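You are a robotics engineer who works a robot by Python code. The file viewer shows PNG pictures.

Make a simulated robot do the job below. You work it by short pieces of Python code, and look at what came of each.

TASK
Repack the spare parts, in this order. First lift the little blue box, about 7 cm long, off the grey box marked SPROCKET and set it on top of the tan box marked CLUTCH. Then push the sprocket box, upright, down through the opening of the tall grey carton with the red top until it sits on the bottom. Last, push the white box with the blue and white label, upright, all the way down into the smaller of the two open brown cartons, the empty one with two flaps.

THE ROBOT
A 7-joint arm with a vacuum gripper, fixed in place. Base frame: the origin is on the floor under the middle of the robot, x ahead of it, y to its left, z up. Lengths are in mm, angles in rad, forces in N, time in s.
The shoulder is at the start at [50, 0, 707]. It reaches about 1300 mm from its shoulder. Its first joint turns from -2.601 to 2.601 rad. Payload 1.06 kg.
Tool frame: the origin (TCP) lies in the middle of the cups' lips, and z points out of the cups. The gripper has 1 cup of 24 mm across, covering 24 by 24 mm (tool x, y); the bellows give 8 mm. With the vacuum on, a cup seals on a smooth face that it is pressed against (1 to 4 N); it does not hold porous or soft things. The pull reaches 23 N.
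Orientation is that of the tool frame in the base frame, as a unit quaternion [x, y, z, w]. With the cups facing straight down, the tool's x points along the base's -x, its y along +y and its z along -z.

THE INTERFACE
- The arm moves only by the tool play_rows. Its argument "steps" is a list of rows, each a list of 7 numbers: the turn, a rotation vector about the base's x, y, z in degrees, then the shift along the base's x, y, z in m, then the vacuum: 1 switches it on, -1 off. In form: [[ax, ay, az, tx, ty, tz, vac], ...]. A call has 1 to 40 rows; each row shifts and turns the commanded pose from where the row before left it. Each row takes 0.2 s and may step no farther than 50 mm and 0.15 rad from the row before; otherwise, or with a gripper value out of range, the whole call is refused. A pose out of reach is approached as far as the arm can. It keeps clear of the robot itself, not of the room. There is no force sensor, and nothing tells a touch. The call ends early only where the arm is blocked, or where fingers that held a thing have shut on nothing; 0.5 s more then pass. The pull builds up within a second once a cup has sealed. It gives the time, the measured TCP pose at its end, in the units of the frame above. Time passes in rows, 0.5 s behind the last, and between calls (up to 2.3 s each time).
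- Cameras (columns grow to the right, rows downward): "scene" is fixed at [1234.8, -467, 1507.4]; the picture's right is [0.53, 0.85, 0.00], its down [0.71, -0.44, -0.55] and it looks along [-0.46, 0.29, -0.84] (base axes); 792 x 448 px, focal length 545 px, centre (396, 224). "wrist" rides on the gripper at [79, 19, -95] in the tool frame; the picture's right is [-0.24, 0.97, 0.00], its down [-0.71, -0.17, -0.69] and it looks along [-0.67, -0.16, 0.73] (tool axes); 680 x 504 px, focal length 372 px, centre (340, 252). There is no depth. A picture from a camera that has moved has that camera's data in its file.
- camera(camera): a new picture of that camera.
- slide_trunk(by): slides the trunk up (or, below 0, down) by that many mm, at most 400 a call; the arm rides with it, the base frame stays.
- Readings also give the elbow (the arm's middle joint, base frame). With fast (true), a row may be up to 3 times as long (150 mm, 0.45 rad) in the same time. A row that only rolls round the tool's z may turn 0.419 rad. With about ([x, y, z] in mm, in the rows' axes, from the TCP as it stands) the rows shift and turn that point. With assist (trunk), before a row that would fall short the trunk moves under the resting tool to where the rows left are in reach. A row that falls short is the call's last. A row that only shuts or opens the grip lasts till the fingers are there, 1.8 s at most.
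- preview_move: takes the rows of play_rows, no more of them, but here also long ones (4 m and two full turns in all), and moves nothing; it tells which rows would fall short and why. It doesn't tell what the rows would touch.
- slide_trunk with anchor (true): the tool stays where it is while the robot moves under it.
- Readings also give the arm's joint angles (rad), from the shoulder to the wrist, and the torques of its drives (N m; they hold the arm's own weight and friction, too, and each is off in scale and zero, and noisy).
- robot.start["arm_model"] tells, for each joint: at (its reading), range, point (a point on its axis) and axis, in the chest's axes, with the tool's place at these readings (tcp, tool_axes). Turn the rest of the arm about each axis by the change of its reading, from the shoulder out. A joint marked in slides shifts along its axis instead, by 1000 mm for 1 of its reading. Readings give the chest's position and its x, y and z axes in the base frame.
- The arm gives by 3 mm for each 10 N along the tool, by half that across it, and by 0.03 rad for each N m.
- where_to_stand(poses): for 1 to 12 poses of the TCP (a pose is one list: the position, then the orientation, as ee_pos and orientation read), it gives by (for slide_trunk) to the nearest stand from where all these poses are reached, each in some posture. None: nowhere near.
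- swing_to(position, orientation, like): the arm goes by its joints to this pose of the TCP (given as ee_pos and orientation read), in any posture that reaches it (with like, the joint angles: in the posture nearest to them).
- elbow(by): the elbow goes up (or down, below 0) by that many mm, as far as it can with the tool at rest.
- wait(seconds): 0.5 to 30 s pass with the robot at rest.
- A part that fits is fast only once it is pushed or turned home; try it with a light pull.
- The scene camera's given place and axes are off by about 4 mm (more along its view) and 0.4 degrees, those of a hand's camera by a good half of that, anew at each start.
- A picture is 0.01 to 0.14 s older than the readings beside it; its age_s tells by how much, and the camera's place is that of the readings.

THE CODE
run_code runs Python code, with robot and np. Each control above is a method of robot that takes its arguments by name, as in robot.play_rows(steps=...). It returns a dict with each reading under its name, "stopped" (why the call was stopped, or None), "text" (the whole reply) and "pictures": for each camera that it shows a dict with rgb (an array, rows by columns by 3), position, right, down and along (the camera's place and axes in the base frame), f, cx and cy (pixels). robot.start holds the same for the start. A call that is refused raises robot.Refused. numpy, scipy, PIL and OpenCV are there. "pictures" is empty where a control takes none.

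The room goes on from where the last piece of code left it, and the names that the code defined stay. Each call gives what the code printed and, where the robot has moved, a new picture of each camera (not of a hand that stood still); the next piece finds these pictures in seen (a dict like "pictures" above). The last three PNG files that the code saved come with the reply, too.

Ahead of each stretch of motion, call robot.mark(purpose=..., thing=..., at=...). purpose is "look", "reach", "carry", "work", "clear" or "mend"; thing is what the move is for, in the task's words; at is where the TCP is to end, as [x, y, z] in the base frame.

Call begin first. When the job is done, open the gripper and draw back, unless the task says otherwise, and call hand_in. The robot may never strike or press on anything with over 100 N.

Request:
begin()

```text
The code runs in /workdir/runs/start0.
t: 0.0
ee_pos: [383.7, -559.1, 391.4]
orientation: [0.0, 1.0, 0.001, 0.0]
joint angles: [1.035, 1.384, 0.133, 0.051, 0.0, -1.384, -1.033]
joint torques: [4.61, 23.43, -5.79, -3.78, 0.49, 0.13, -0.05]
elbow: [331.9, -474.8, 603.8]
trunk travel left (down, up): [-202.0, 508.0]
chest position: [-0.3, 0.1, 706.7]
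chest axes: [[1.0, -0.0002, 0.0], [0.0002, 1.0, 0.0], [0.0, 0.0, 1.0]]
at 0 s; pictures: scene, wrist
```

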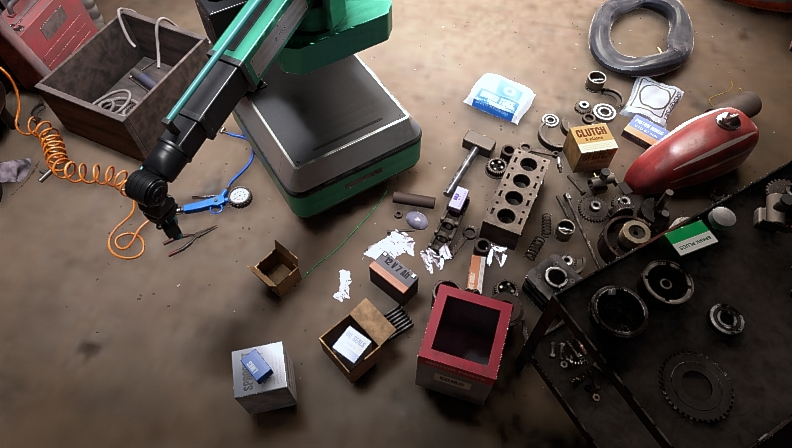

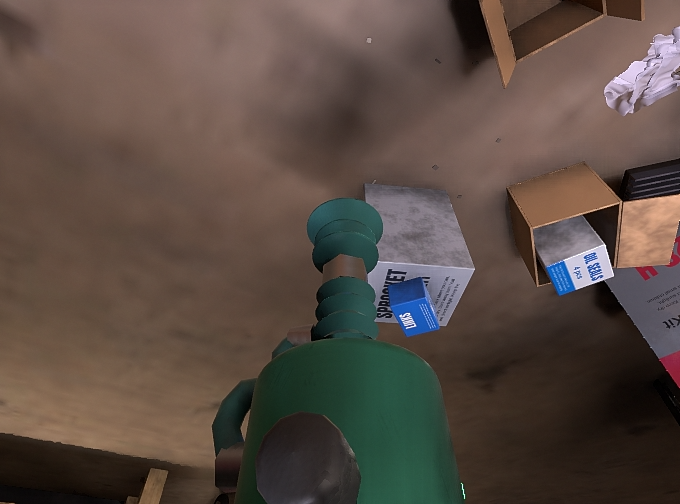

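```python
import numpy as np, cv2
from PIL import Image
s=robot.start
print({k:v for k,v in s.items() if k not in('pictures',)})
for n,p in s['pictures'].items():
    print(n,{k:v for k,v in p.items() if k!='rgb'})
def crop(p,x0,y0,x1,y1,k,name,grid=0):
    im=Image.fromarray(np.asarray(p['rgb']).astype(np.uint8)).crop((x0,y0,x1,y1)).resize((int((x1-x0)*k),int((y1-y0)*k)),Image.BICUBIC)
    im.save(name); return im
S0=s['pictures']['scene'];W0=s['pictures']['wrist']
crop(S0,210,220,540,440,4,'a.png')
crop(S0,440,50,700,260,4,'b.png')
crop(W0,340,130,680,380,4,'c.png')
```

```text
{'stopped': None, 'text': 't: 0.0\nee_pos: [383.7, -559.1, 391.4]\norientation: [0.0, 1.0, 0.001, 0.0]\njoint angles: [1.035, 1.384, 0.133, 0.051, 0.0, -1.384, -1.033]\njoint torques: [4.61, 23.43, -5.79, -3.78, 0.49, 0.13, -0.05]\nelbow: [331.9, -474.8, 603.8]\ntrunk travel left (down, up): [-202.0, 508.0]\nchest position: [-0.3, 0.1, 706.7]\nchest axes: [[1.0, -0.0002, 0.0], [0.0002, 1.0, 0.0], [0.0, 0.0, 1.0]]', 't': 0.0, 'ee_pos': [383.7, -559.1, 391.4], 'orientation': [0.0, 1.0, 0.001, 0.0], 'joint angles': [1.035, 1.384, 0.133, 0.051, 0.0, -1.384, -1.033], 'joint torques': [4.61, 23.43, -5.79, -3.78, 0.49, 0.13, -0.05], 'elbow': [331.9, -474.8, 603.8], 'trunk travel left (down, up)': [-202.0, 508.0], 'chest position': [-0.3, 0.1, 706.7], 'chest axes': [[1.0, -0.0002, 0.0], [0.0002, 1.0, 0.0], [0.0, 0.0, 1.0]], 'arm_model': {'at': [1.03428, 1.3844, 0.13317, 0.04974, 0.0, -1.3844, -1.03411], 'range': [[-2.56563, 2.56563], [0.66323, 2.40855], [0.0, 0.31416], [0.0, 0.31416], [-2.86234, 2.86234], [-2.00713, 2.00713], [-3.00197, 3.00197]], 'point': [[50.0, 0.0, -129.9], [50.0, 0.0, 0.1], [297.7, -416.5, -91.3], [332.8, -475.4, -104.2], [332.8, -475.4, -104.2], [383.0, -559.9, -122.7], [383.0, -559.9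, -187.7]], 'axis': [[0.0, 0.0, -1.0], [-0.8595, -0.5111, 0.0001], [0.5023, -0.8446, -0.1853], [0.5023, -0.8446, -0.1853], [0.5023, -0.8446, -0.1853], [-0.8595, -0.5111, 0.0001], [-0.0001, 0.0, -1.0]], 'slides': [False, False, True, True, False, False, False], 'tcp': [383.0, -559.9, -315.7], 'tool_axes': [[-1.0, 0.0003, 0.0001], [0.0003, 1.0, 0.0], [-0.0001, 0.0, -1.0]]}}
scene {'position': array([1234.8, -467. , 1507.4]), 'right': array([0.5283, 0.849 , 0.    ]), 'down': array([ 0.7117, -0.4429, -0.5453]), 'along': array([-0.463 ,  0.2881, -0.8382]), 'f': 544.6, 'cx': 396.0, 'cy': 224.0, 'age_s': 0.044}
wrist {'position': array([ 303.5, -539.2,  486. ]), 'right': array([ 0.2337,  0.9722, -0.0016]), 'down': array([ 0.7083, -0.1692,  0.6853]), 'along': array([ 0.666 , -0.1614, -0.7282]), 'f': 372.2, 'cx': 340.0, 'cy': 252.0, 'age_s': 0.047}
at 0 s; pictures: a.png, b.png, c.png
```

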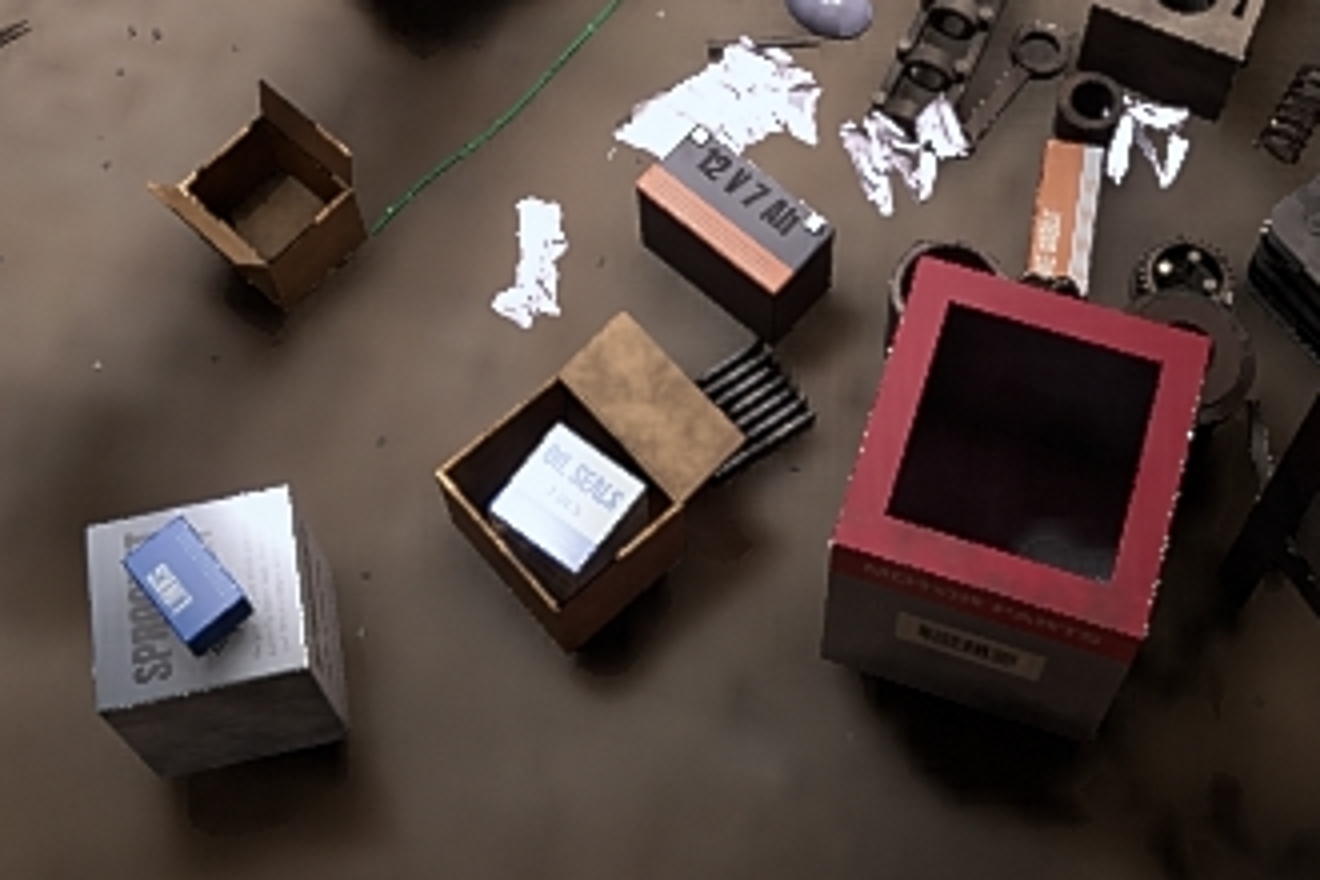

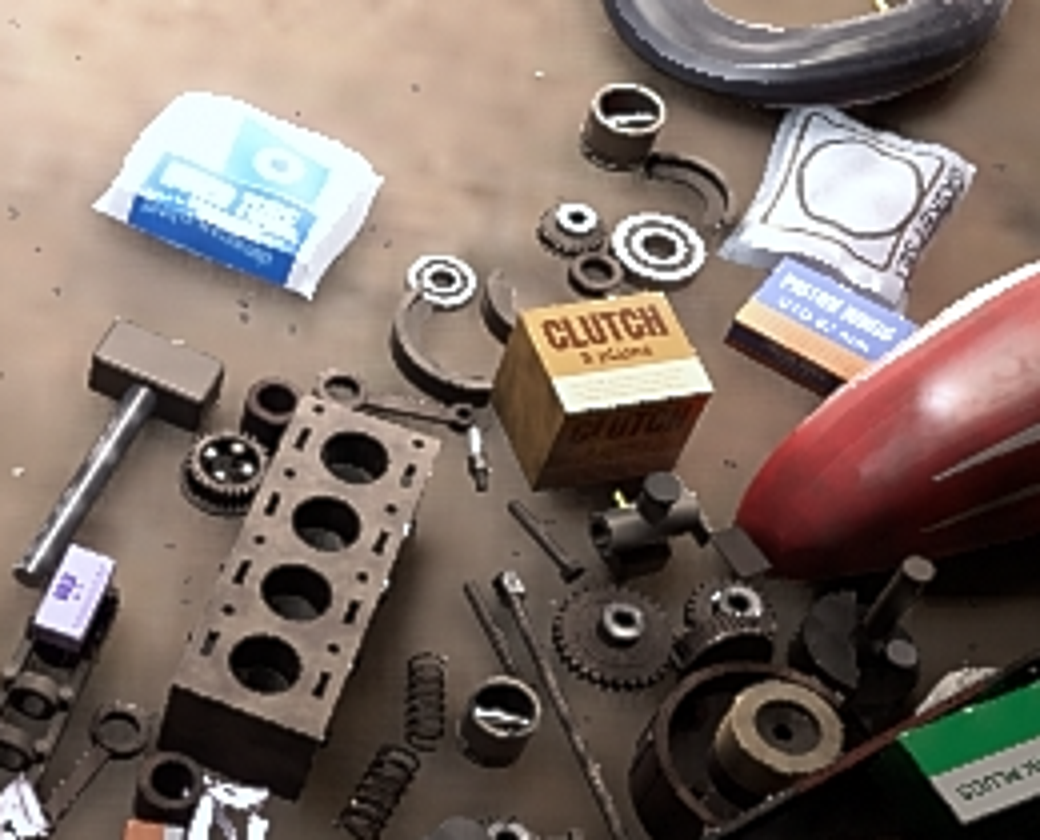

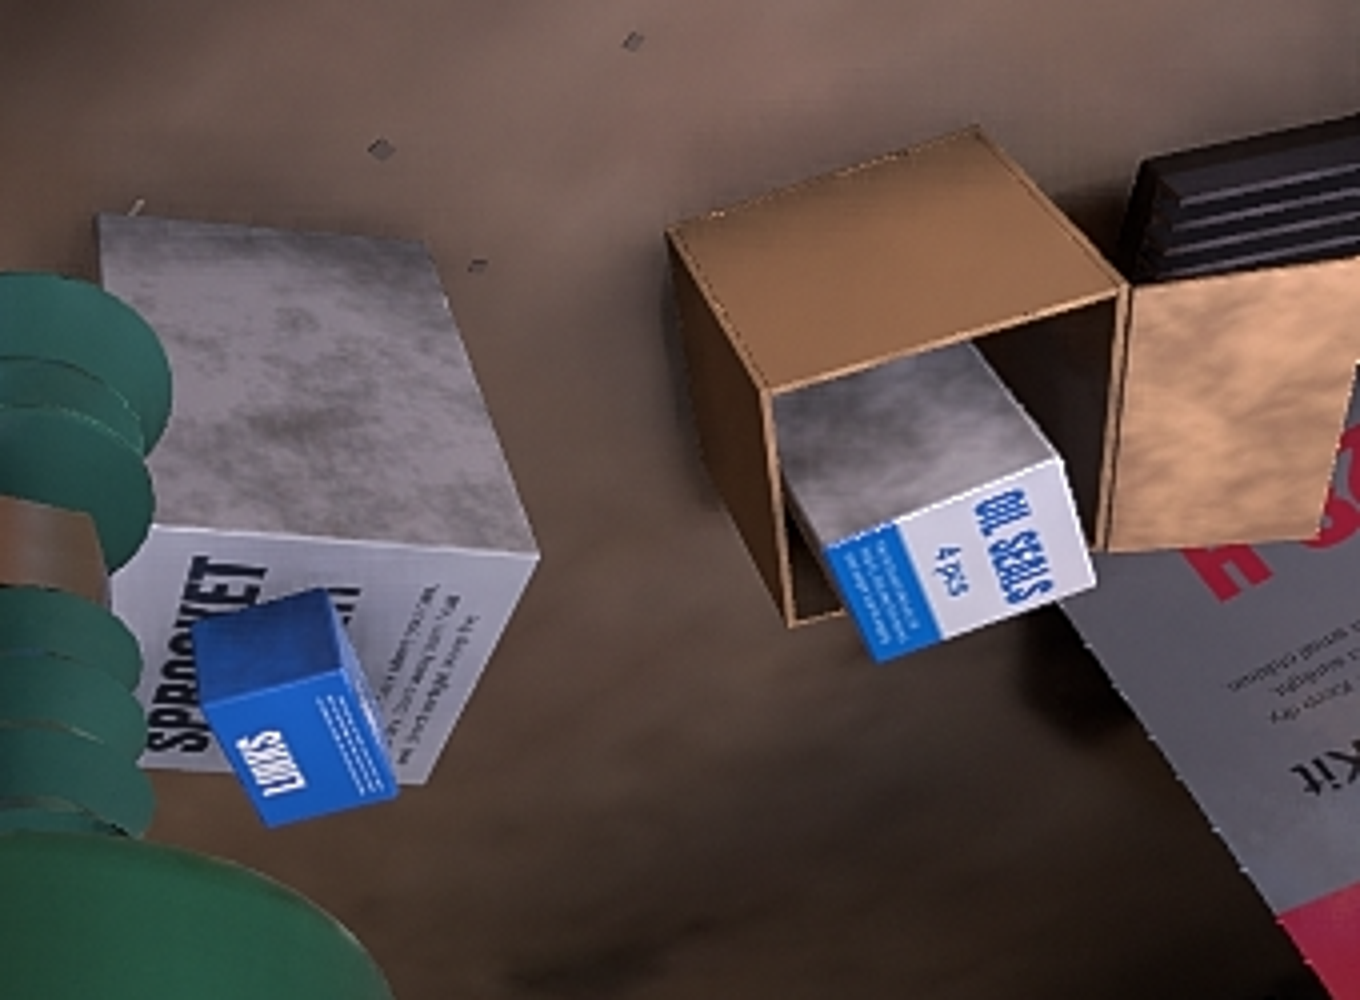

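```python
from PIL import ImageDraw
def zoom(p,x0,y0,x1,y1,k,name,g=1.0,step=10,pts=None,lines=None):
    a=np.asarray(p['rgb']).astype(np.float32)/255
    a=(a**g*255).clip(0,255).astype(np.uint8)
    im=Image.fromarray(a).crop((x0,y0,x1,y1)).resize((int((x1-x0)*k),int((y1-y0)*k)),Image.BICUBIC)
    d=ImageDraw.Draw(im)
    # continuous coords: pixel i spans i..i+1
    if step:
        for x in range((x0//step+1)*step,x1,step):
            d.line([((x-x0)*k,0),((x-x0)*k,8)],fill=(255,255,0)); d.text(((x-x0)*k+2,8),str(x),fill=(255,255,0))
        for y in range((y0//step+1)*step,y1,step):
            d.line([(0,(y-y0)*k),(8,(y-y0)*k)],fill=(255,255,0)); d.text((10,(y-y0)*k-5),str(y),fill=(255,255,0))
    if pts is not None:
        for u,v in pts:
            X,Y=(u-x0)*k,(v-y0)*k
            d.ellipse([X-3,Y-3,X+3,Y+3],outline=(0,255,0))
    if lines is not None:
        for (u,v),(u2,v2) in lines:
            d.line([((u-x0)*k,(v-y0)*k),((u2-x0)*k,(v2-y0)*k)],fill=(0,255,0))
    im.save(name)
def ray(p,u,v):
    d=np.array(p['along'])+np.array(p['right'])*(u-p['cx'])/p['f']+np.array(p['down'])*(v-p['cy'])/p['f']
    return np.array(p['position'],float),d/np.linalg.norm(d)
def onz(p,u,v,z):
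    o,d=ray(p,u,v); return o+d*(z-o[2])/d[2]
def proj(p,X):
    d=np.array(X,float)-np.array(p['position']); z=d@np.array(p['along'])
    return np.stack([p['cx']+p['f']*(d@np.array(p['right']))/z,p['cy']+p['f']*(d@np.array(p['down']))/z],-1)
def tri(*obs):
    A=np.zeros((3,3));b=np.zeros(3)
    for p,u,v in obs:
        o,d=ray(p,u,v);M=np.eye(3)-np.outer(d,d);A+=M;b+=M@o
    X=np.linalg.solve(A,b)
    return X,[np.round(proj(p,X)-[u,v],1) for p,u,v in obs]
np.set_printoptions(precision=2,suppress=True)
zoom(S0,220,330,310,420,11,'a.png',0.8)
zoom(S0,405,275,525,415,8,'b.png',0.55)
zoom(W0,355,170,485,345,6,'c.png',0.8)
```

```text
at 0 s; pictures: a.png, b.png, c.png
```

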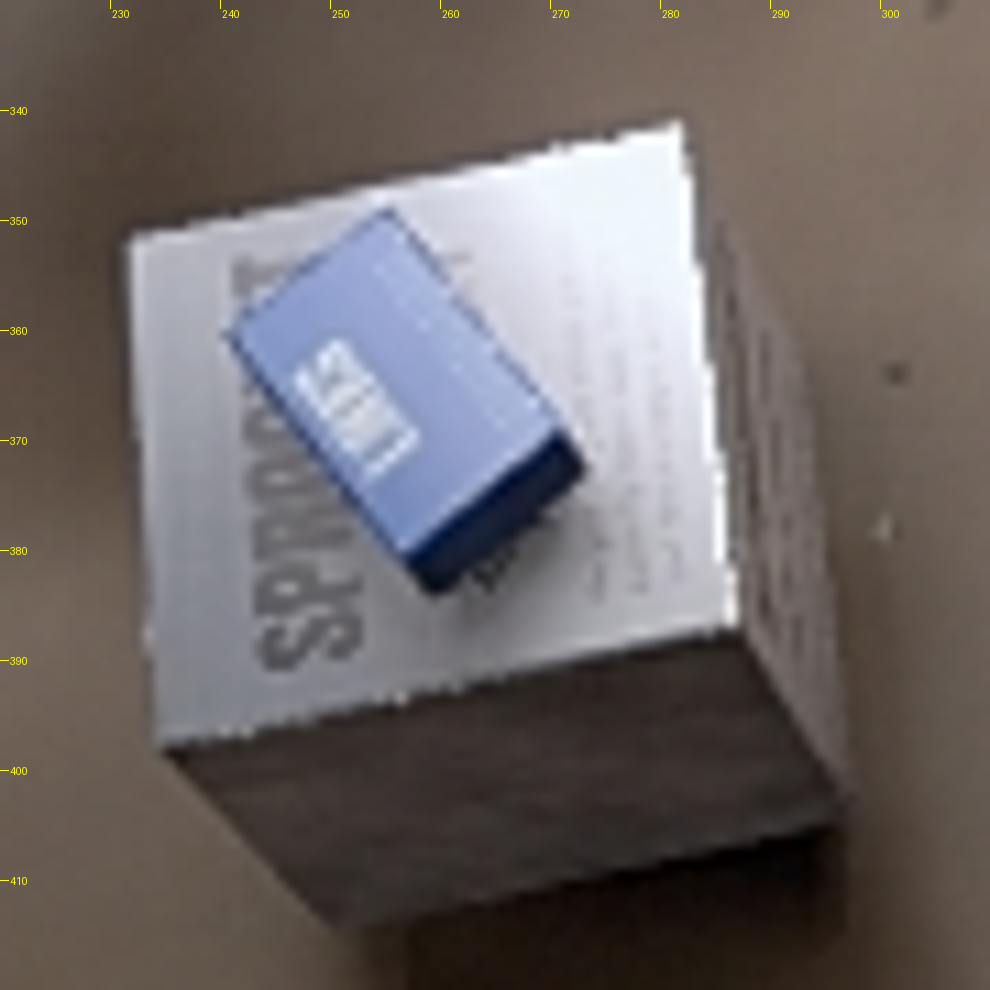

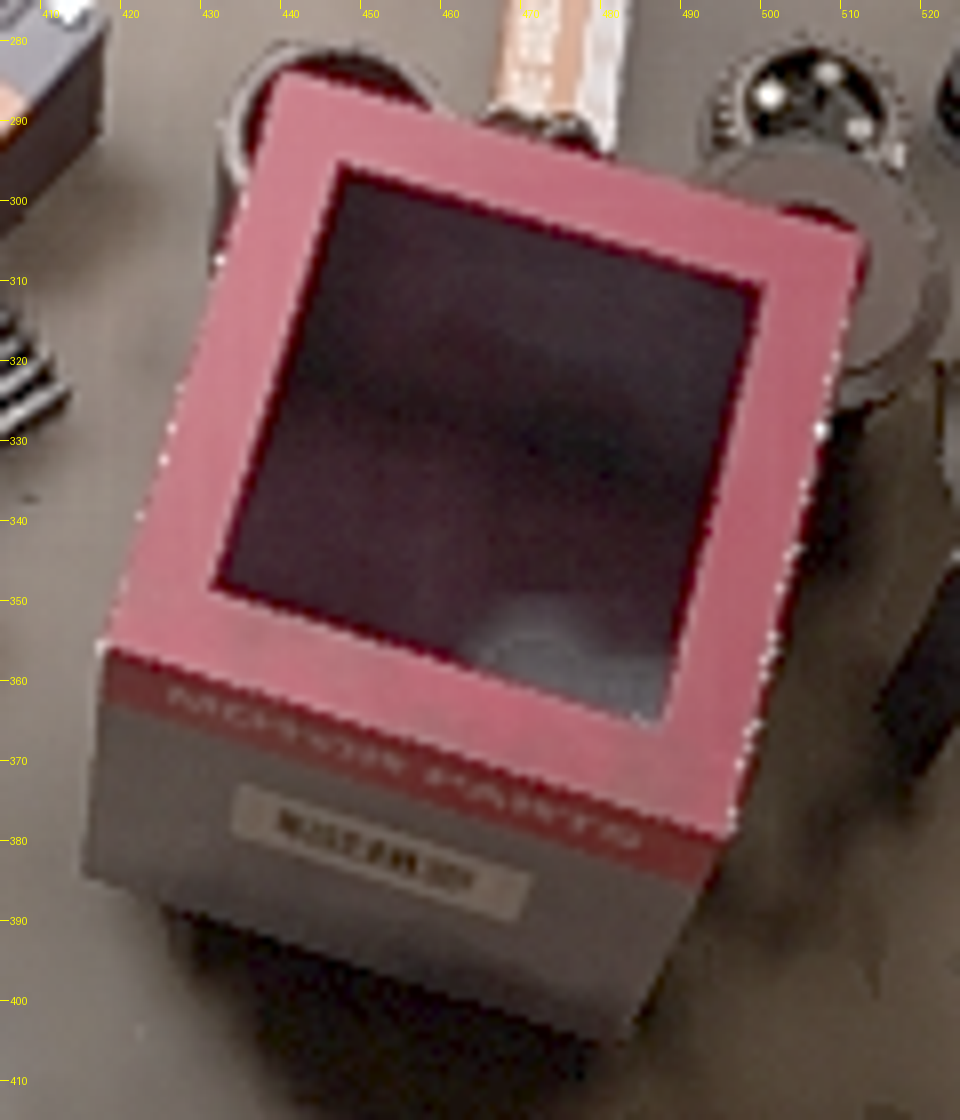

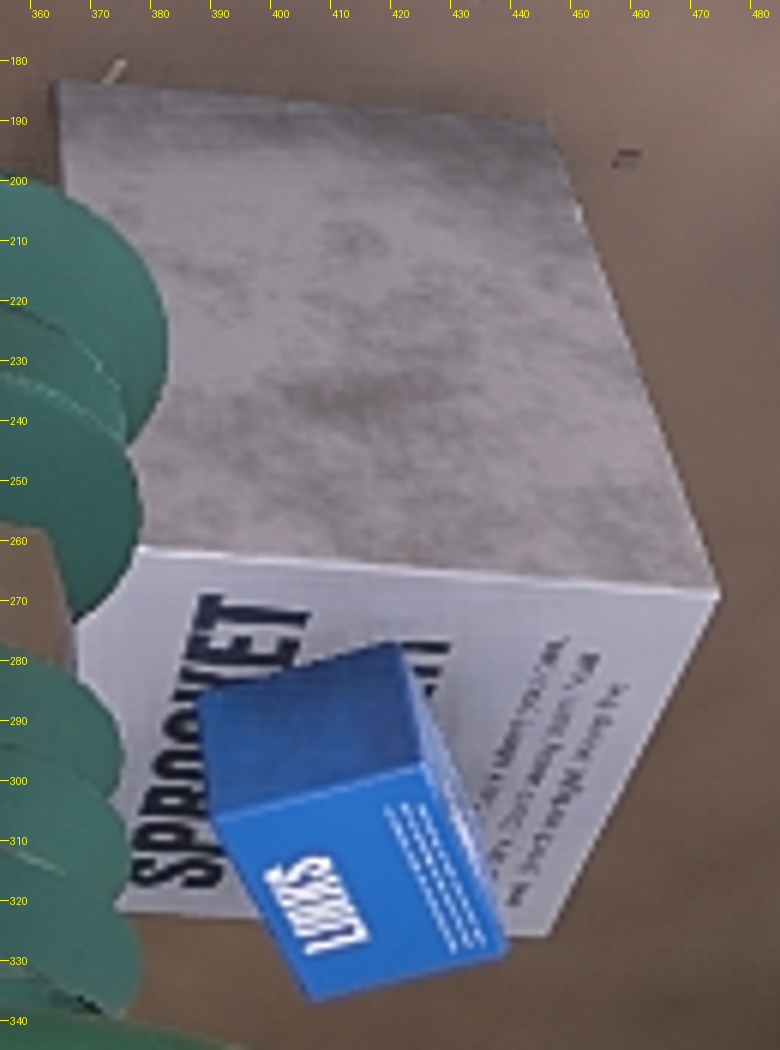

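```python
A=lambda x,y:(S0,220+x/11,330+y/11)
B=lambda x,y:(S0,405+x/8,275+y/8)
C=lambda x,y:(W0,355+x/6,170+y/6)
print('blue')
bl=[]
for a,c in [((224,332),(215,820)),((387,203),(424,762)),((563,424),(510,953)),((398,555),(313,1003))]:
    X,r=tri(A(*a),C(*c));print(X,r);bl.append(X)
print(np.mean(bl,0))
print('sprocket')
for a,c in [((682,120),(720,595)),((738,622),(549,936))]:
    print(tri(A(*a),C(*c)))
print('floor',onz(*C(55,80),0),onz(*C(548,123),0),onz(*A(338,930),0),onz(*A(852,815),0))
print('debris',tri(A(895,373),C(627,157)))
for z in (140,145,150):
    print(z,[onz(*A(*a),z) for a in [(128,238),(682,120),(738,622),(158,748)]])
print('red floor',onz(*B(82,872),0),onz(*B(622,1045),0))
for z in (250,270,290,310):
    print(z,[onz(*B(*a),z) for a in [(102,645),(733,835),(868,235),(282,68)]])
zoom(S0,555,110,630,185,12,'a.png',0.8)
zoom(S0,240,230,310,305,13,'b.png',0.6)
zoom(S0,310,290,405,390,10,'c.png',0.7)
```

```text
blue
[ 654.57 -558.24  210.91] [array([-1.7,  0.9]), array([ 3.6, -0.7])]
[ 646.58 -516.15  210.67] [array([-1.9,  1.2]), array([ 4.5, -0.9])]
[ 713.75 -503.74  210.49] [array([-1.8,  1.2]), array([ 4. , -0.7])]
[ 721.21 -546.23  211.32] [array([-1.9,  1. ]), array([ 3.7, -0.7])]
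[ 684.03 -531.09  210.85]
sprocket
(array([ 650.05, -451.77,  177.28]), [array([-2. ,  1.6]), array([ 5.3, -1.1])])
(array([ 761.22, -490.53,  175.43]), [array([-1.8,  1.3]), array([ 3.6, -0.6])])
floor [ 616.51 -577.33    0.  ] [ 658.94 -455.9     0.  ] [ 714.88 -603.73    0.  ] [ 756.4  -484.74    0.  ]
debris (array([ 666.53, -432.11,    9.71]), [array([-1.8,  1.5]), array([ 4.1, -1.1])])
140 [array([ 589.82, -568.83,  140.  ]), array([ 632.44, -445.09,  140.  ]), array([ 748.16, -485.95,  140.  ]), array([ 704.8 , -609.34,  140.  ])]
145 [array([ 592.18, -568.45,  145.  ]), array([ 634.64, -445.17,  145.  ]), array([ 749.93, -485.88,  145.  ]), array([ 706.74, -608.82,  145.  ])]
150 [array([ 594.54, -568.08,  150.  ]), array([ 636.84, -445.25,  150.  ]), array([ 751.71, -485.82,  150.  ]), array([ 708.68, -608.3 ,  150.  ])]
red floor [ 879.64 -183.17    0.  ] [1025.71  -59.68    0.  ]
250 [array([ 884.94, -188.35,  250.  ]), array([1029.4 ,  -63.87,  250.  ]), array([900.86,  88.57, 250.  ]), array([755.36, -34.65, 250.  ])]
270 [array([ 890.51, -192.78,  270.  ]), array([1032.66,  -70.28,  270.  ]), array([906.17,  79.73, 270.  ]), array([762.99, -41.53, 270.  ])]
290 [array([ 896.07, -197.21,  290.  ]), array([1035.93,  -76.7 ,  290.  ]), array([911.49,  70.9 , 290.  ]), array([770.61, -48.41, 290.  ])]
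310 [array([ 901.64, -201.64,  310.  ]), array([1039.2 ,  -83.11,  310.  ]), array([916.8 ,  62.06, 310.  ]), array([778.24, -55.28, 310.  ])]
at 0 s; pictures: a.png, b.png, c.png
```

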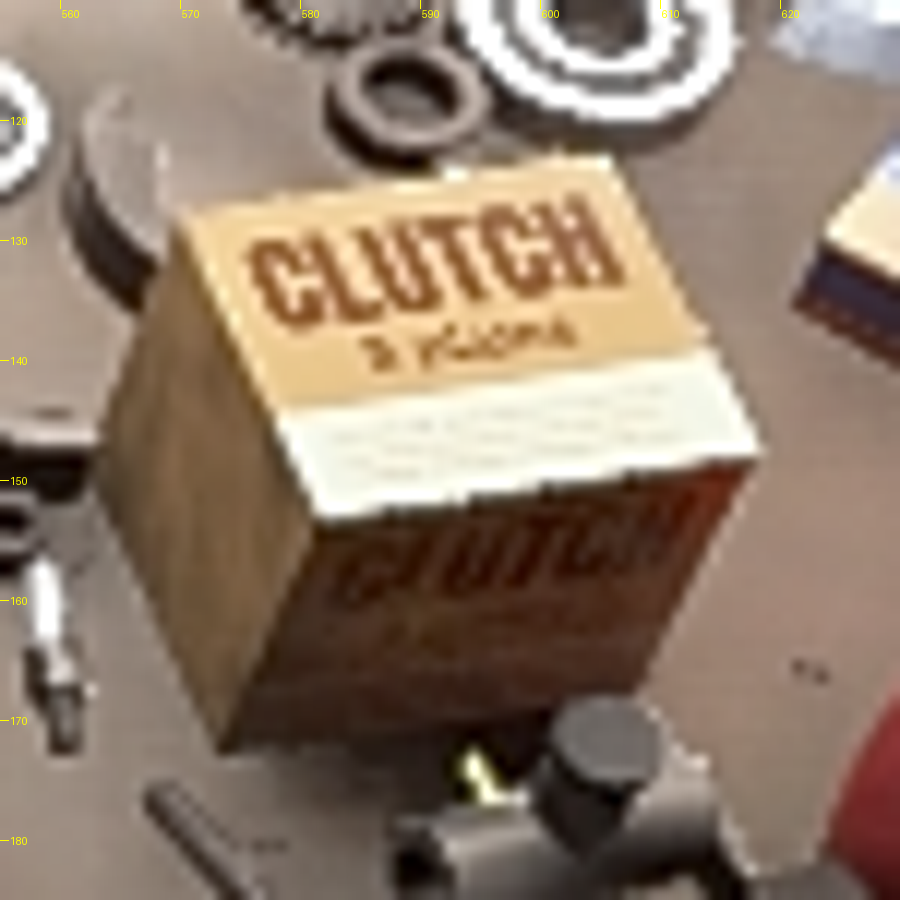

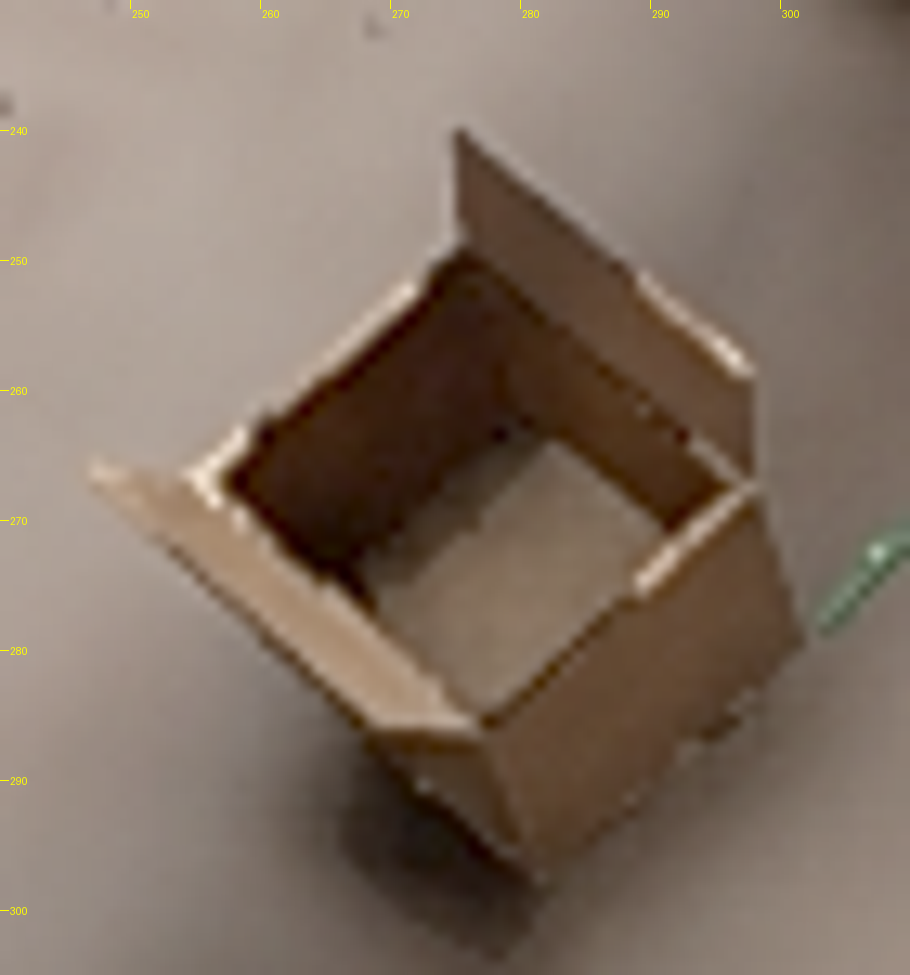

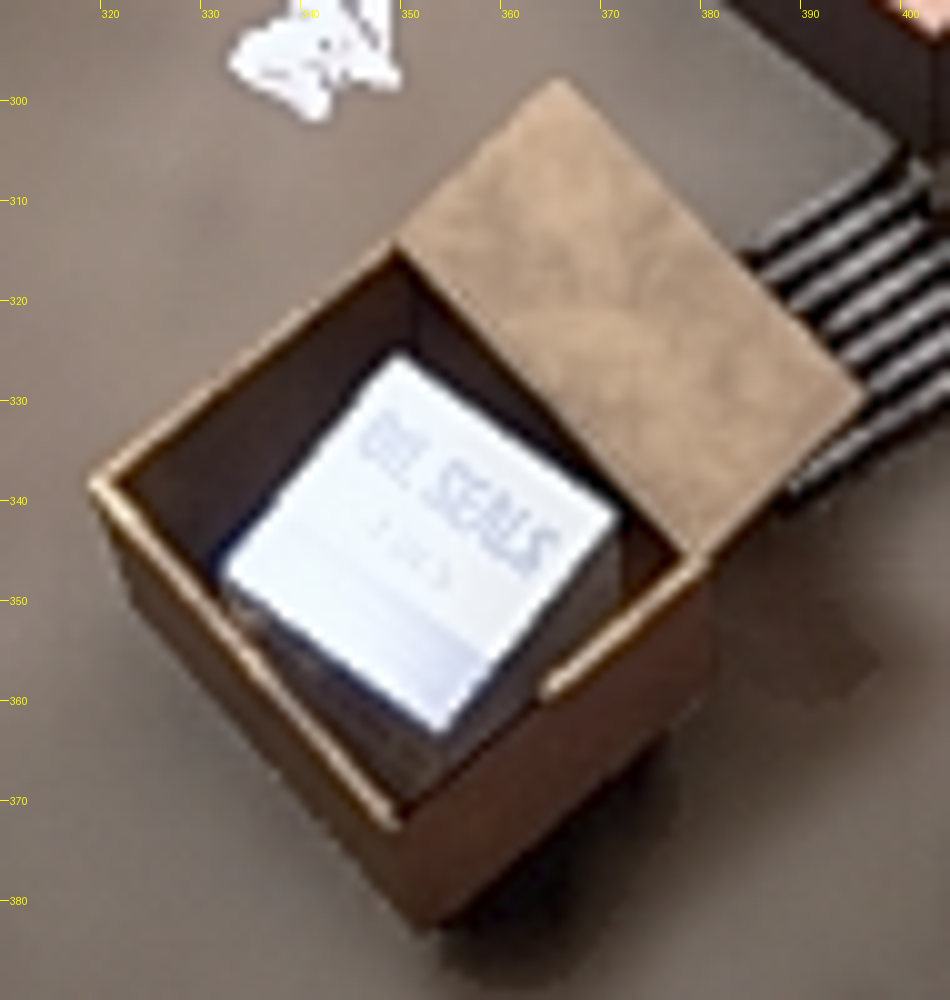

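```python
zoom(W0,495,150,680,310,6,'a.png',0.7)
zoom(W0,470,0,660,100,7,'b.png',0.6)
zoom(W0,290,185,400,285,9,'c.png',0.8)
```

```text
at 0 s; pictures: a.png, b.png, c.png
```

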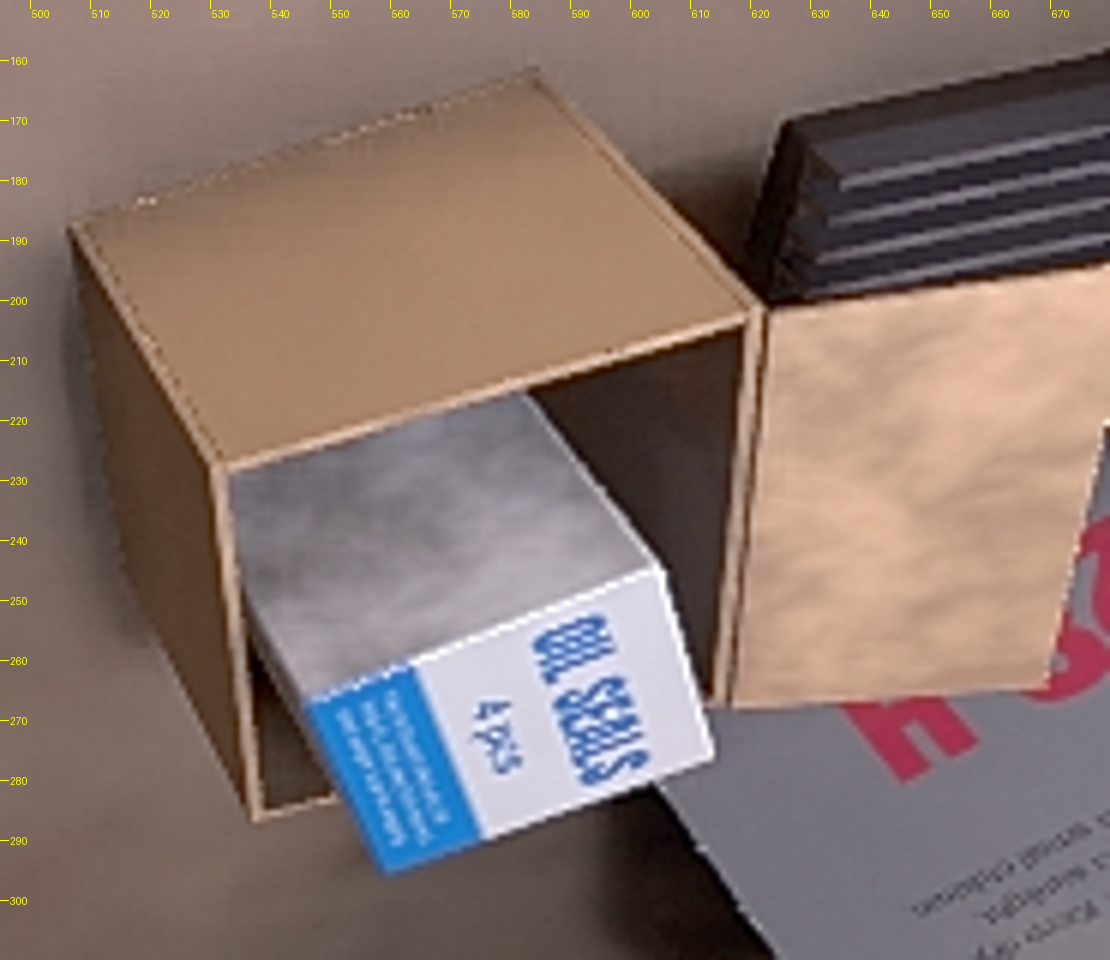

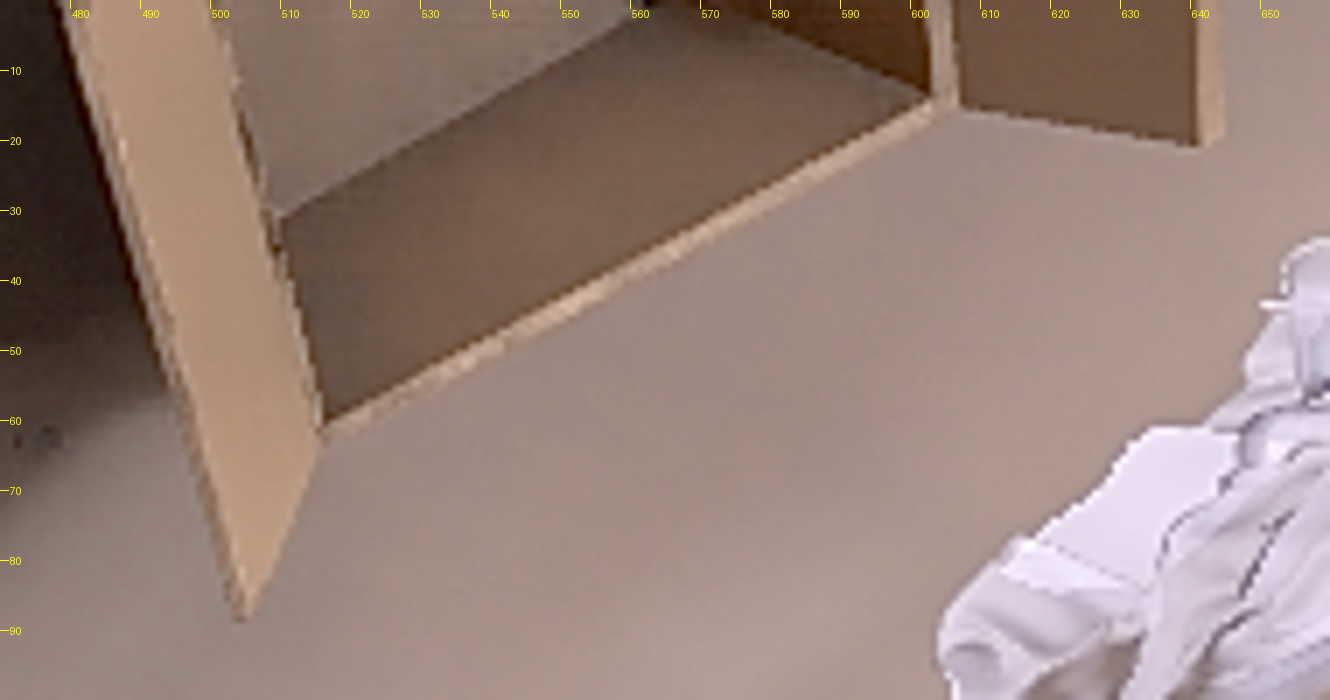

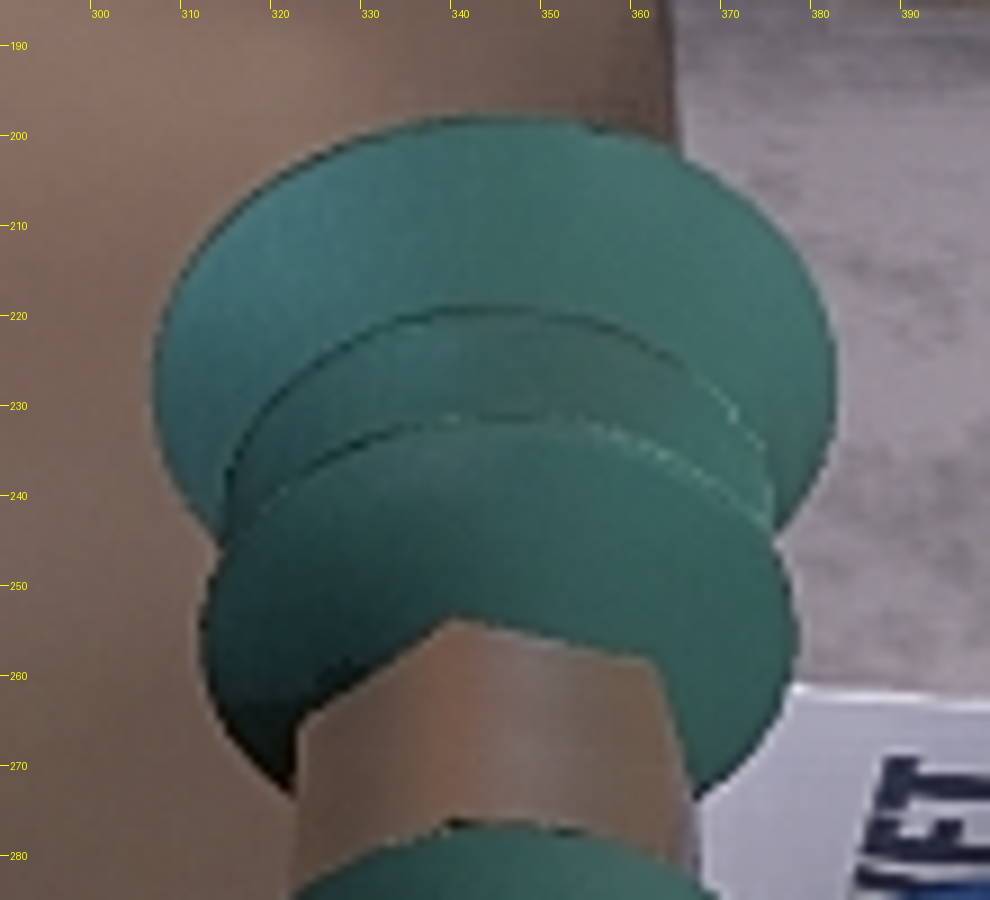

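```python
from scipy.optimize import least_squares
from scipy.spatial.transform import Rotation as Rot
PIC={'S0':S0,'W0':W0}
def corr(p,c):
    R=np.stack([p['right'],p['down'],p['along']],1)
    U,_,Vt=np.linalg.svd(R);R=U@Vt
    R2=R@Rot.from_rotvec(c[3:6]).as_matrix()
    return dict(position=np.array(p['position'])+R@c[:3],right=R2[:,0],down=R2[:,1],along=R2[:,2],f=p['f'],cx=p['cx'],cy=p['cy'],rgb=p['rgb'])
# box: cx,cy,yaw(deg),a,b,h
OBJ={'blue':[682,-530,10,68,43,205],'spr':[687,-530,-19.3,120,128,172],'red':[890,-50,40.5,190,198,240],
 'clu':[430,640,45,110,115,115],'sm':[470,-330,8,95,92,90],'big':[710,-270,15,130,110,115],'oil':[730,-280,0,70,70,150]}
def corner(o,sx,sy,z):
    c,s_=np.cos(np.radians(o[2])),np.sin(np.radians(o[2]))
    x,y=sx*o[3]/2,sy*o[4]/2
    return np.array([o[0]+c*x-s_*y,o[1]+s_*x+c*y,z])
OBS=[]
def add(pic,x0,y0,k,obj,lst,sig=0.5):
    for (sx,sy,t),(x,y) in lst: OBS.append((pic,obj,sx,sy,t,x0+x/k,y0+y/k,sig))
add('S0',220,330,11,'blue',[((-1,-1,1),(224,332)),((-1,1,1),(387,203)),((1,1,1),(563,424)),((1,-1,1),(398,555)),((1,-1,'spr'),(428,596)),((1,1,'spr'),(587,470))])
add('W0',355,170,6,'blue',[((-1,-1,1),(215,820)),((-1,1,1),(424,762)),((1,1,1),(510,953)),((1,-1,1),(313,1003)),((-1,-1,'spr'),(198,694)),((-1,1,'spr'),(398,640))])
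add('S0',220,330,11,'spr',[((-1,-1,1),(128,238)),((-1,1,1),(680,123)),((1,1,1),(736,622)),((1,-1,1),(158,748)),((1,-1,0),(338,930)),((1,1,0),(852,815))])
add('W0',355,170,6,'spr',[((-1,1,1),(720,595)),((1,1,1),(549,936)),((-1,-1,0),(55,80)),((-1,1,0),(548,123))])
add('S0',405,275,8,'red',[((-1,-1,1),(102,645)),((1,-1,1),(733,835)),((1,1,1),(868,235)),((-1,1,1),(282,68)),((-1,-1,0),(82,872)),((1,-1,0),(622,1045))])
add('S0',555,110,12,'clu',[((-1,-1,1),(318,521)),((1,-1,1),(763,453)),((1,1,1),(608,154)),((-1,1,1),(178,214)),((-1,-1,0),(220,755)),((-1,1,0),(88,452))])
add('S0',310,290,10,'big',[((-1,-1,1),(88,482)),((1,-1,1),(395,828)),((1,1,1),(708,565)),((-1,1,1),(397,228)),((1,-1,0),(420,938)),((-1,-1,0),(132,605))],0.8)
add('W0',495,150,6,'big',[((-1,-1,1),(211,464)),((1,-1,1),(252,823)),((-1,1,1),(764,303)),((1,1,1),(727,708)),((-1,-1,0),(66,223)),((-1,1,0),(537,66))])
add('S0',310,290,10,'oil',[((-1,-1,1),(222,573)),((-1,1,1),(398,354)),((1,1,1),(618,513)),((1,-1,1),(443,735))])
add('W0',495,150,6,'oil',[((-1,-1,1),(305,703)),((-1,1,1),(662,565)),((1,1,1),(716,757)),((1,-1,1),(387,877))])
add('S0',240,230,13,'sm',[((-1,-1,1),(187,477)),((-1,1,1),(463,238)),((1,1,1),(760,485)),((1,-1,1),(480,733)),((1,-1,0),(535,888)),((1,1,0),(806,640))],0.8)
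add('W0',470,0,7,'sm',[((1,-1,1),(318,443)),((1,1,1),(958,106))],0.8)
PTS={}; POBS=[]
def addp(name,pic,u,v,sig=0.5): POBS.append((name,pic,u,v,sig))
FLOORPTS=set()
# cup lip in the wrist camera
Rt0=Rot.from_quat(s['orientation']).as_matrix()
th=np.linspace(0,2*np.pi,180)
def lip(c,r):
    P=np.array(s['ee_pos'])+(Rt0@np.stack([r*np.cos(th),r*np.sin(th),0*th])).T
    q=proj(corr(W0,c),P); return np.array([q[:,0].min(),q[:,0].max(),q[:,1].min()])
print(lip(np.zeros(6),12),lip(np.zeros(6),12.6))
EXTRA=[]
def solve(verbose=True):
    global CS,CW,CP,SD
    on=list(OBJ); wp=[k for k in PIC if k[0]=='W']; pn=list(PTS)
    x0=np.concatenate([np.zeros(12),np.zeros(6*len(wp))]+[np.array(OBJ[k],float) for k in on]+[np.array(PTS[k],float) for k in pn])
    def unpack(x):
        i=12+6*len(wp);O={};P={}
        for k in on: O[k]=x[i:i+len(OBJ[k])];i+=len(OBJ[k])
        for k in pn: P[k]=x[i:i+3];i+=3
        cams={k:(corr(p,x[:6]) if k[0]=='S' else corr(p,x[6:12]+x[12+6*wp.index(k):18+6*wp.index(k)])) for k,p in PIC.items()}
        return cams,O,P
    def res(x,rep=False):
        cams,O,P=unpack(x)
        r=[x[:6]/[4,4,7,.007,.007,.007],x[6:12]/[2.5,2.5,3,.004,.004,.004],x[12:12+6*len(wp)]/np.tile([.6,.6,.6,.002,.002,.002],len(wp))]
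        for pic,obj,sx,sy,t,u,v,sg in OBS:
            z=O[t][5] if isinstance(t,str) else t*O[obj][5]
            e=proj(cams[pic],corner(O[obj],sx,sy,z))-[u,v]; r.append(e/sg)
            if rep and np.abs(e).max()>1.2: print('  res',pic,obj,sx,sy,t,e)
        for n,pic,u,v,sg in POBS:
            e=proj(cams[pic],P[n])-[u,v]; r.append(e/sg)
            if rep and np.abs(e).max()>1.2: print('  res',pic,n,e)
        for n in FLOORPTS: r.append([(P[n][2]-1)/1.0])
        l=lip(x[6:12],12.3); r.append([((l[0]+l[1])/2-344.9)/2.0,(l[2]-197.7)/3])
        for f in EXTRA: r.append(f(cams,O,P))
        return np.concatenate(r)
    so=least_squares(res,x0,x_scale='jac',loss='soft_l1',f_scale=2)
    CP,O,P=unpack(so.x); CS=so.x[:6];CW=so.x[6:12]
    sd=np.sqrt(np.diag(np.linalg.pinv(so.jac.T@so.jac))); _,SD,_=unpack(sd)
    for k in on: OBJ[k]=O[k].copy()
    for k in pn: PTS[k]=P[k].copy()
    if verbose:
        res(so.x,True)
        print('cost',so.cost,'scene',CS[:3],np.degrees(CS[3:]),'wrist',CW[:3],np.degrees(CW[3:]))
        for k in on: print(k,OBJ[k],'+-',SD[k])
solve()
```

```text
[303.02 374.34 209.51] [301.23 376.13 207.97]
cost 12.859432644208212 scene [-0.08  1.58 -4.92] [-0.58 -0.08  0.12] wrist [-2.    2.86  2.13] [ 0.15  0.05 -0.04]
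blue [ 694.07 -537.78   10.47   67.99   43.35  204.14] +- [2.24 1.62 0.42 0.82 0.49 1.13]
spr [ 694.14 -537.69  -19.2   118.06  127.61  170.04] +- [2.33 1.74 0.33 1.   0.83 1.05]
red [903.21 -57.79  40.22 191.77 200.66 238.74] +- [3.57 3.25 0.33 1.37 1.98 4.28]
clu [539.46 755.65  68.18 129.84 115.16 104.72] +- [6.22 6.69 0.64 1.87 1.86 2.31]
sm [ 403.09 -371.02   16.73   98.81   83.78   79.13] +- [2.47 1.93 0.64 2.66 1.   2.26]
big [ 728.48 -302.39   10.26  131.04  109.89   98.99] +- [2.62 2.18 0.3  1.12 0.68 0.9 ]
oil [ 747.09 -303.74   21.78   74.39   74.12  126.63] +- [2.59 2.14 0.42 0.96 0.64 1.08]
at 0 s; pictures: none, as the robot has not moved
```

```python
zoom(S0,110,150,220,260,9,'a.png',0.5)
for a in [(340,162),(765,287),(660,730),(208,588)]:
    print(onz(CP['S0'],405+a[0]/8,275+a[1]/8,OBJ['red'][5]))
from scipy.interpolate import splprep, splev
def qyaw(y): return (Rot.from_euler('z',y,degrees=True)*Rot.from_quat([0,1,0,0])).as_quat()
CMD=np.array(s['ee_pos'],float); YAW=0.0
def fillet(P,rad):
    P=[np.array(p,float) for p in P]; out=[P[0]]
    for i in range(1,len(P)-1):
        a,b,c=P[i-1],P[i],P[i+1]
        r=rad[i-1] if hasattr(rad,'__len__') else rad
        r1,r2=(r if hasattr(r,'__len__') else (r,r))
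        l1=np.linalg.norm(b-a);l2=np.linalg.norm(c-b)
        p1=b+(a-b)/l1*min(r1,l1*(1 if i==1 else .5)); p2=b+(c-b)/l2*min(r2,l2*(1 if i==len(P)-2 else .5))
        for t in np.linspace(0,1,30): out.append((1-t)**2*p1+2*t*(1-t)*b+t*t*p2)
    out.append(P[-1]); return np.array(out)
def plan(way,yaw=None,vac=-1,vmax=45,acc=15,rad=60,yspan=(0,1),start=None,yaw0=None):
    st=CMD if start is None else np.array(start,float); y0=YAW if yaw0 is None else yaw0
    if yaw is None: yaw=y0
    Q=fillet([st]+list(way),rad); d=np.r_[0,np.cumsum(np.linalg.norm(np.diff(Q,axis=0),axis=1))];L=d[-1]
    n=1
    while True:
        v=np.minimum(vmax,acc*np.minimum(np.arange(1,n+1),np.arange(n,0,-1))-acc*0.4).astype(float)
        if v.sum()>=L:
            ss=np.r_[0,np.cumsum(v)]/v.sum()
            t=np.clip((ss-yspan[0])/(yspan[1]-yspan[0]),0,1); yy=y0+(yaw-y0)*(0.5*t+0.5*t*t*(3-2*t))
            if np.abs(np.diff(yy)).max()<8.3: break
        n+=1
    X=np.stack([np.interp(ss*L,d,Q[:,i]) for i in range(3)],1)
    rows=[[0,0,float(yy[i+1]-yy[i]),*map(float,(X[i+1]-X[i])/1000),vac] for i in range(n)]
    return rows,X,yy
def show(r):
    print('t',r['t'],'pos',r['ee_pos'],'q',r['orientation'],'stopped',r['stopped']); print('  j',r['joint angles'],'tau',r['joint torques'],'chest',r['chest position'])
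    ex={k:v for k,v in r.items() if k not in('t','ee_pos','orientation','stopped','joint angles','joint torques','chest position','pictures','text','elbow','chest axes','trunk travel left (down, up)')}
    if ex: print('  ',ex)
def play(rows):
    global CMD,YAW,LAST
    r=robot.play_rows(steps=rows); a=np.array(rows,float)
    CMD=CMD+a[:,3:6].sum(0)*1000; YAW=YAW+a[:,2].sum(); LAST=r
    show(r); print('  cmd',CMD,YAW); return r
def go(way,**k):
    rows,X,yy=plan(way,**k); return play(rows)
poses=[[694,-538,200,*qyaw(0)],[539,756,135,*qyaw(30)],[694,-538,166,*qyaw(-20)],[903,-58,440,*qyaw(40)],[903,-58,168,*qyaw(40)],[747,-304,122,*qyaw(0)],[403,-371,280,*qyaw(0)],[403,-371,125,*qyaw(0)]]
print(robot.where_to_stand(poses=[[float(x) for x in p] for p in poses])['text'])
rows,X,yy=plan([[694,-538,330],[694,-538,255]],rad=[(150,70)])
print(len(rows),X); print(robot.preview_move(steps=rows)['text'])
```

```text
[802.76 -46.01 238.74]
[908.76  42.55 238.74]
[1004.51  -71.02  238.74]
[ 897.3  -160.37  238.74]
by: -200.0
11 [[ 383.7  -559.1   391.4 ]
 [ 392.37 -558.51  389.68]
 [ 415.49 -556.94  385.11]
 [ 453.06 -554.38  377.68]
 [ 496.41 -551.44  369.1 ]
 [ 539.76 -548.49  360.52]
 [ 582.85 -545.56  350.79]
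 [ 624.75 -542.71  336.83]
 [ 663.3  -540.09  315.42]
 [ 688.   -538.41  286.57]
 [ 693.86 -538.01  263.85]
 [ 694.   -538.    255.  ]]
every row is in reach
at 0 s; pictures: scene, wrist, a.png
```

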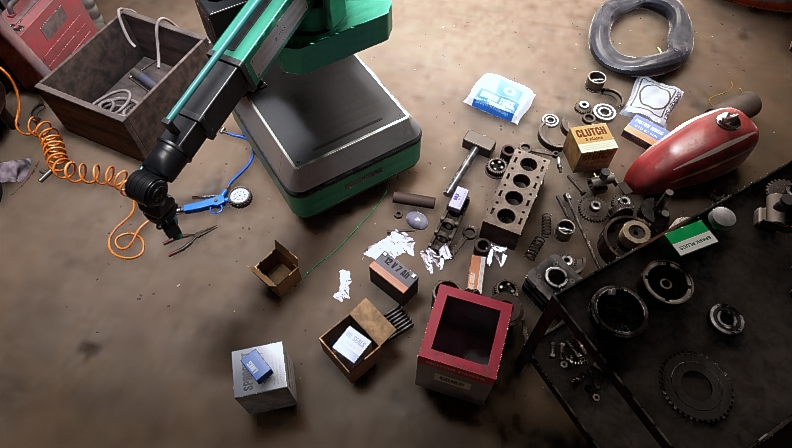

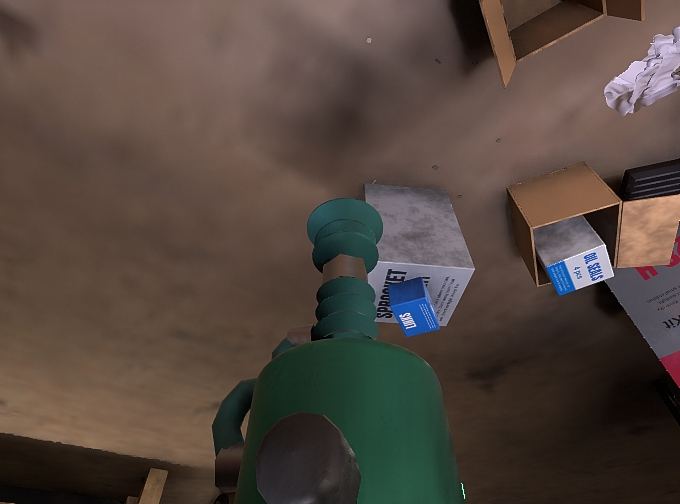

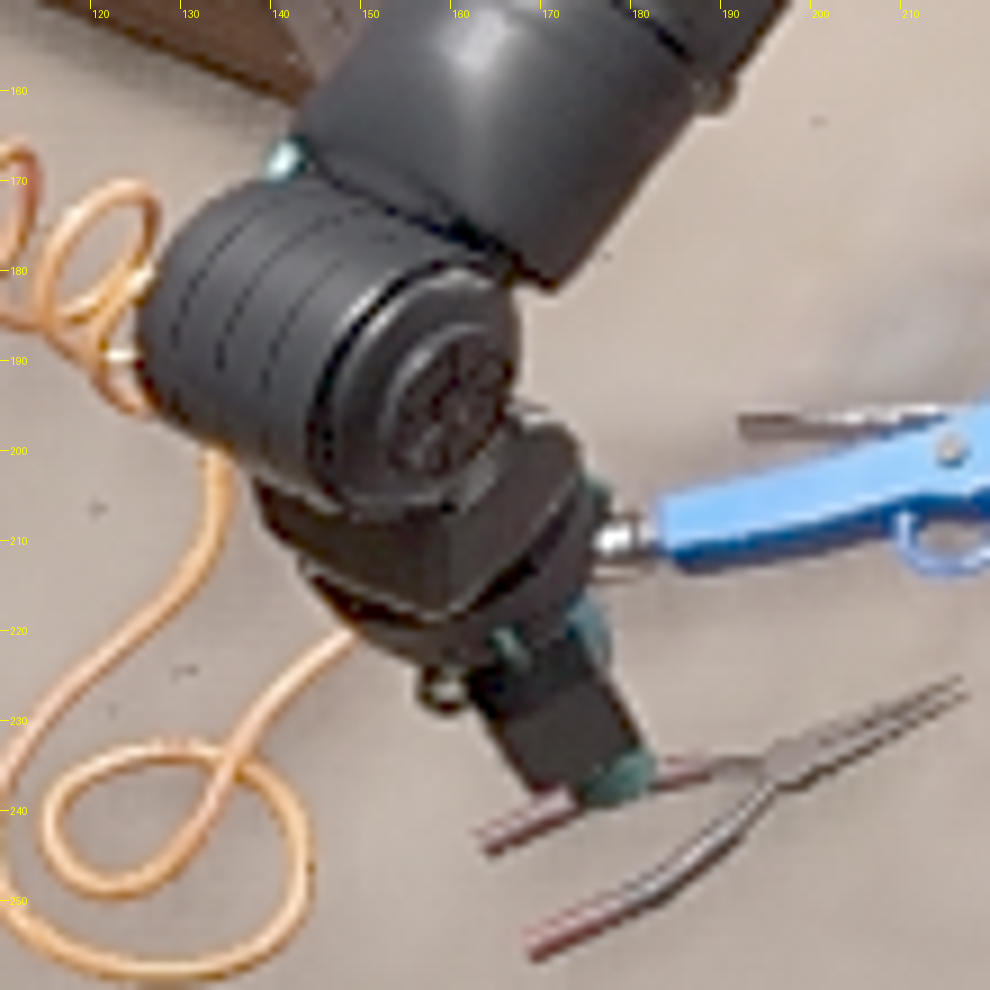

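```python
for p in poses:
    print(p[:3],robot.where_to_stand(poses=[[float(x) for x in p]])['text'])
def prev(pts):
    c=np.r_[CMD,YAW];rows=[]
    for p in pts:
        p=np.array(p,float);d=p-c;c=p
        rows.append([0,0,float(d[3]),*map(float,d[:3]/1000),-1])
    print(robot.preview_move(steps=rows)['text'])
prev([[694,-538,330,0],[694,-538,198,0],[694,-538,330,0],[620,0,350,20],[539,756,300,50],[539,756,130,50]])
prev([[694,-538,330,0],[694,-538,165,-20],[694,-538,450,-20],[903,-58,450,40],[903,-58,165,40]])
prev([[747,-304,300,0],[747,-304,120,0],[747,-304,290,0],[403,-371,290,0],[403,-371,120,0]])
```

```text
[694, -538, 200] by: -100.0
[539, 756, 135] by: -200.0
[694, -538, 166] by: -100.0
[903, -58, 440] by: 0.0
[903, -58, 168] by: -200.0
[747, -304, 122] by: 0.0
[403, -371, 280] by: 0.0
[403, -371, 125] by: -100.0
would fall short: row 6 (row 6: the arm would meet the robot's body; short by 20.0 mm and 0.0 rad; the last pose is in reach with the trunk moved by -50.0 mm; with assist the robot looks for a place from which the rows are in reach)
every row is in reach
would fall short: row 5 (row 5: the arm would meet the robot's body; short by 96.0 mm and 0.0 rad; the last pose is in reach with the trunk moved by -100.0 mm; with assist the robot looks for a place from which the rows are in reach)
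at 0 s; pictures: scene, wrist
```

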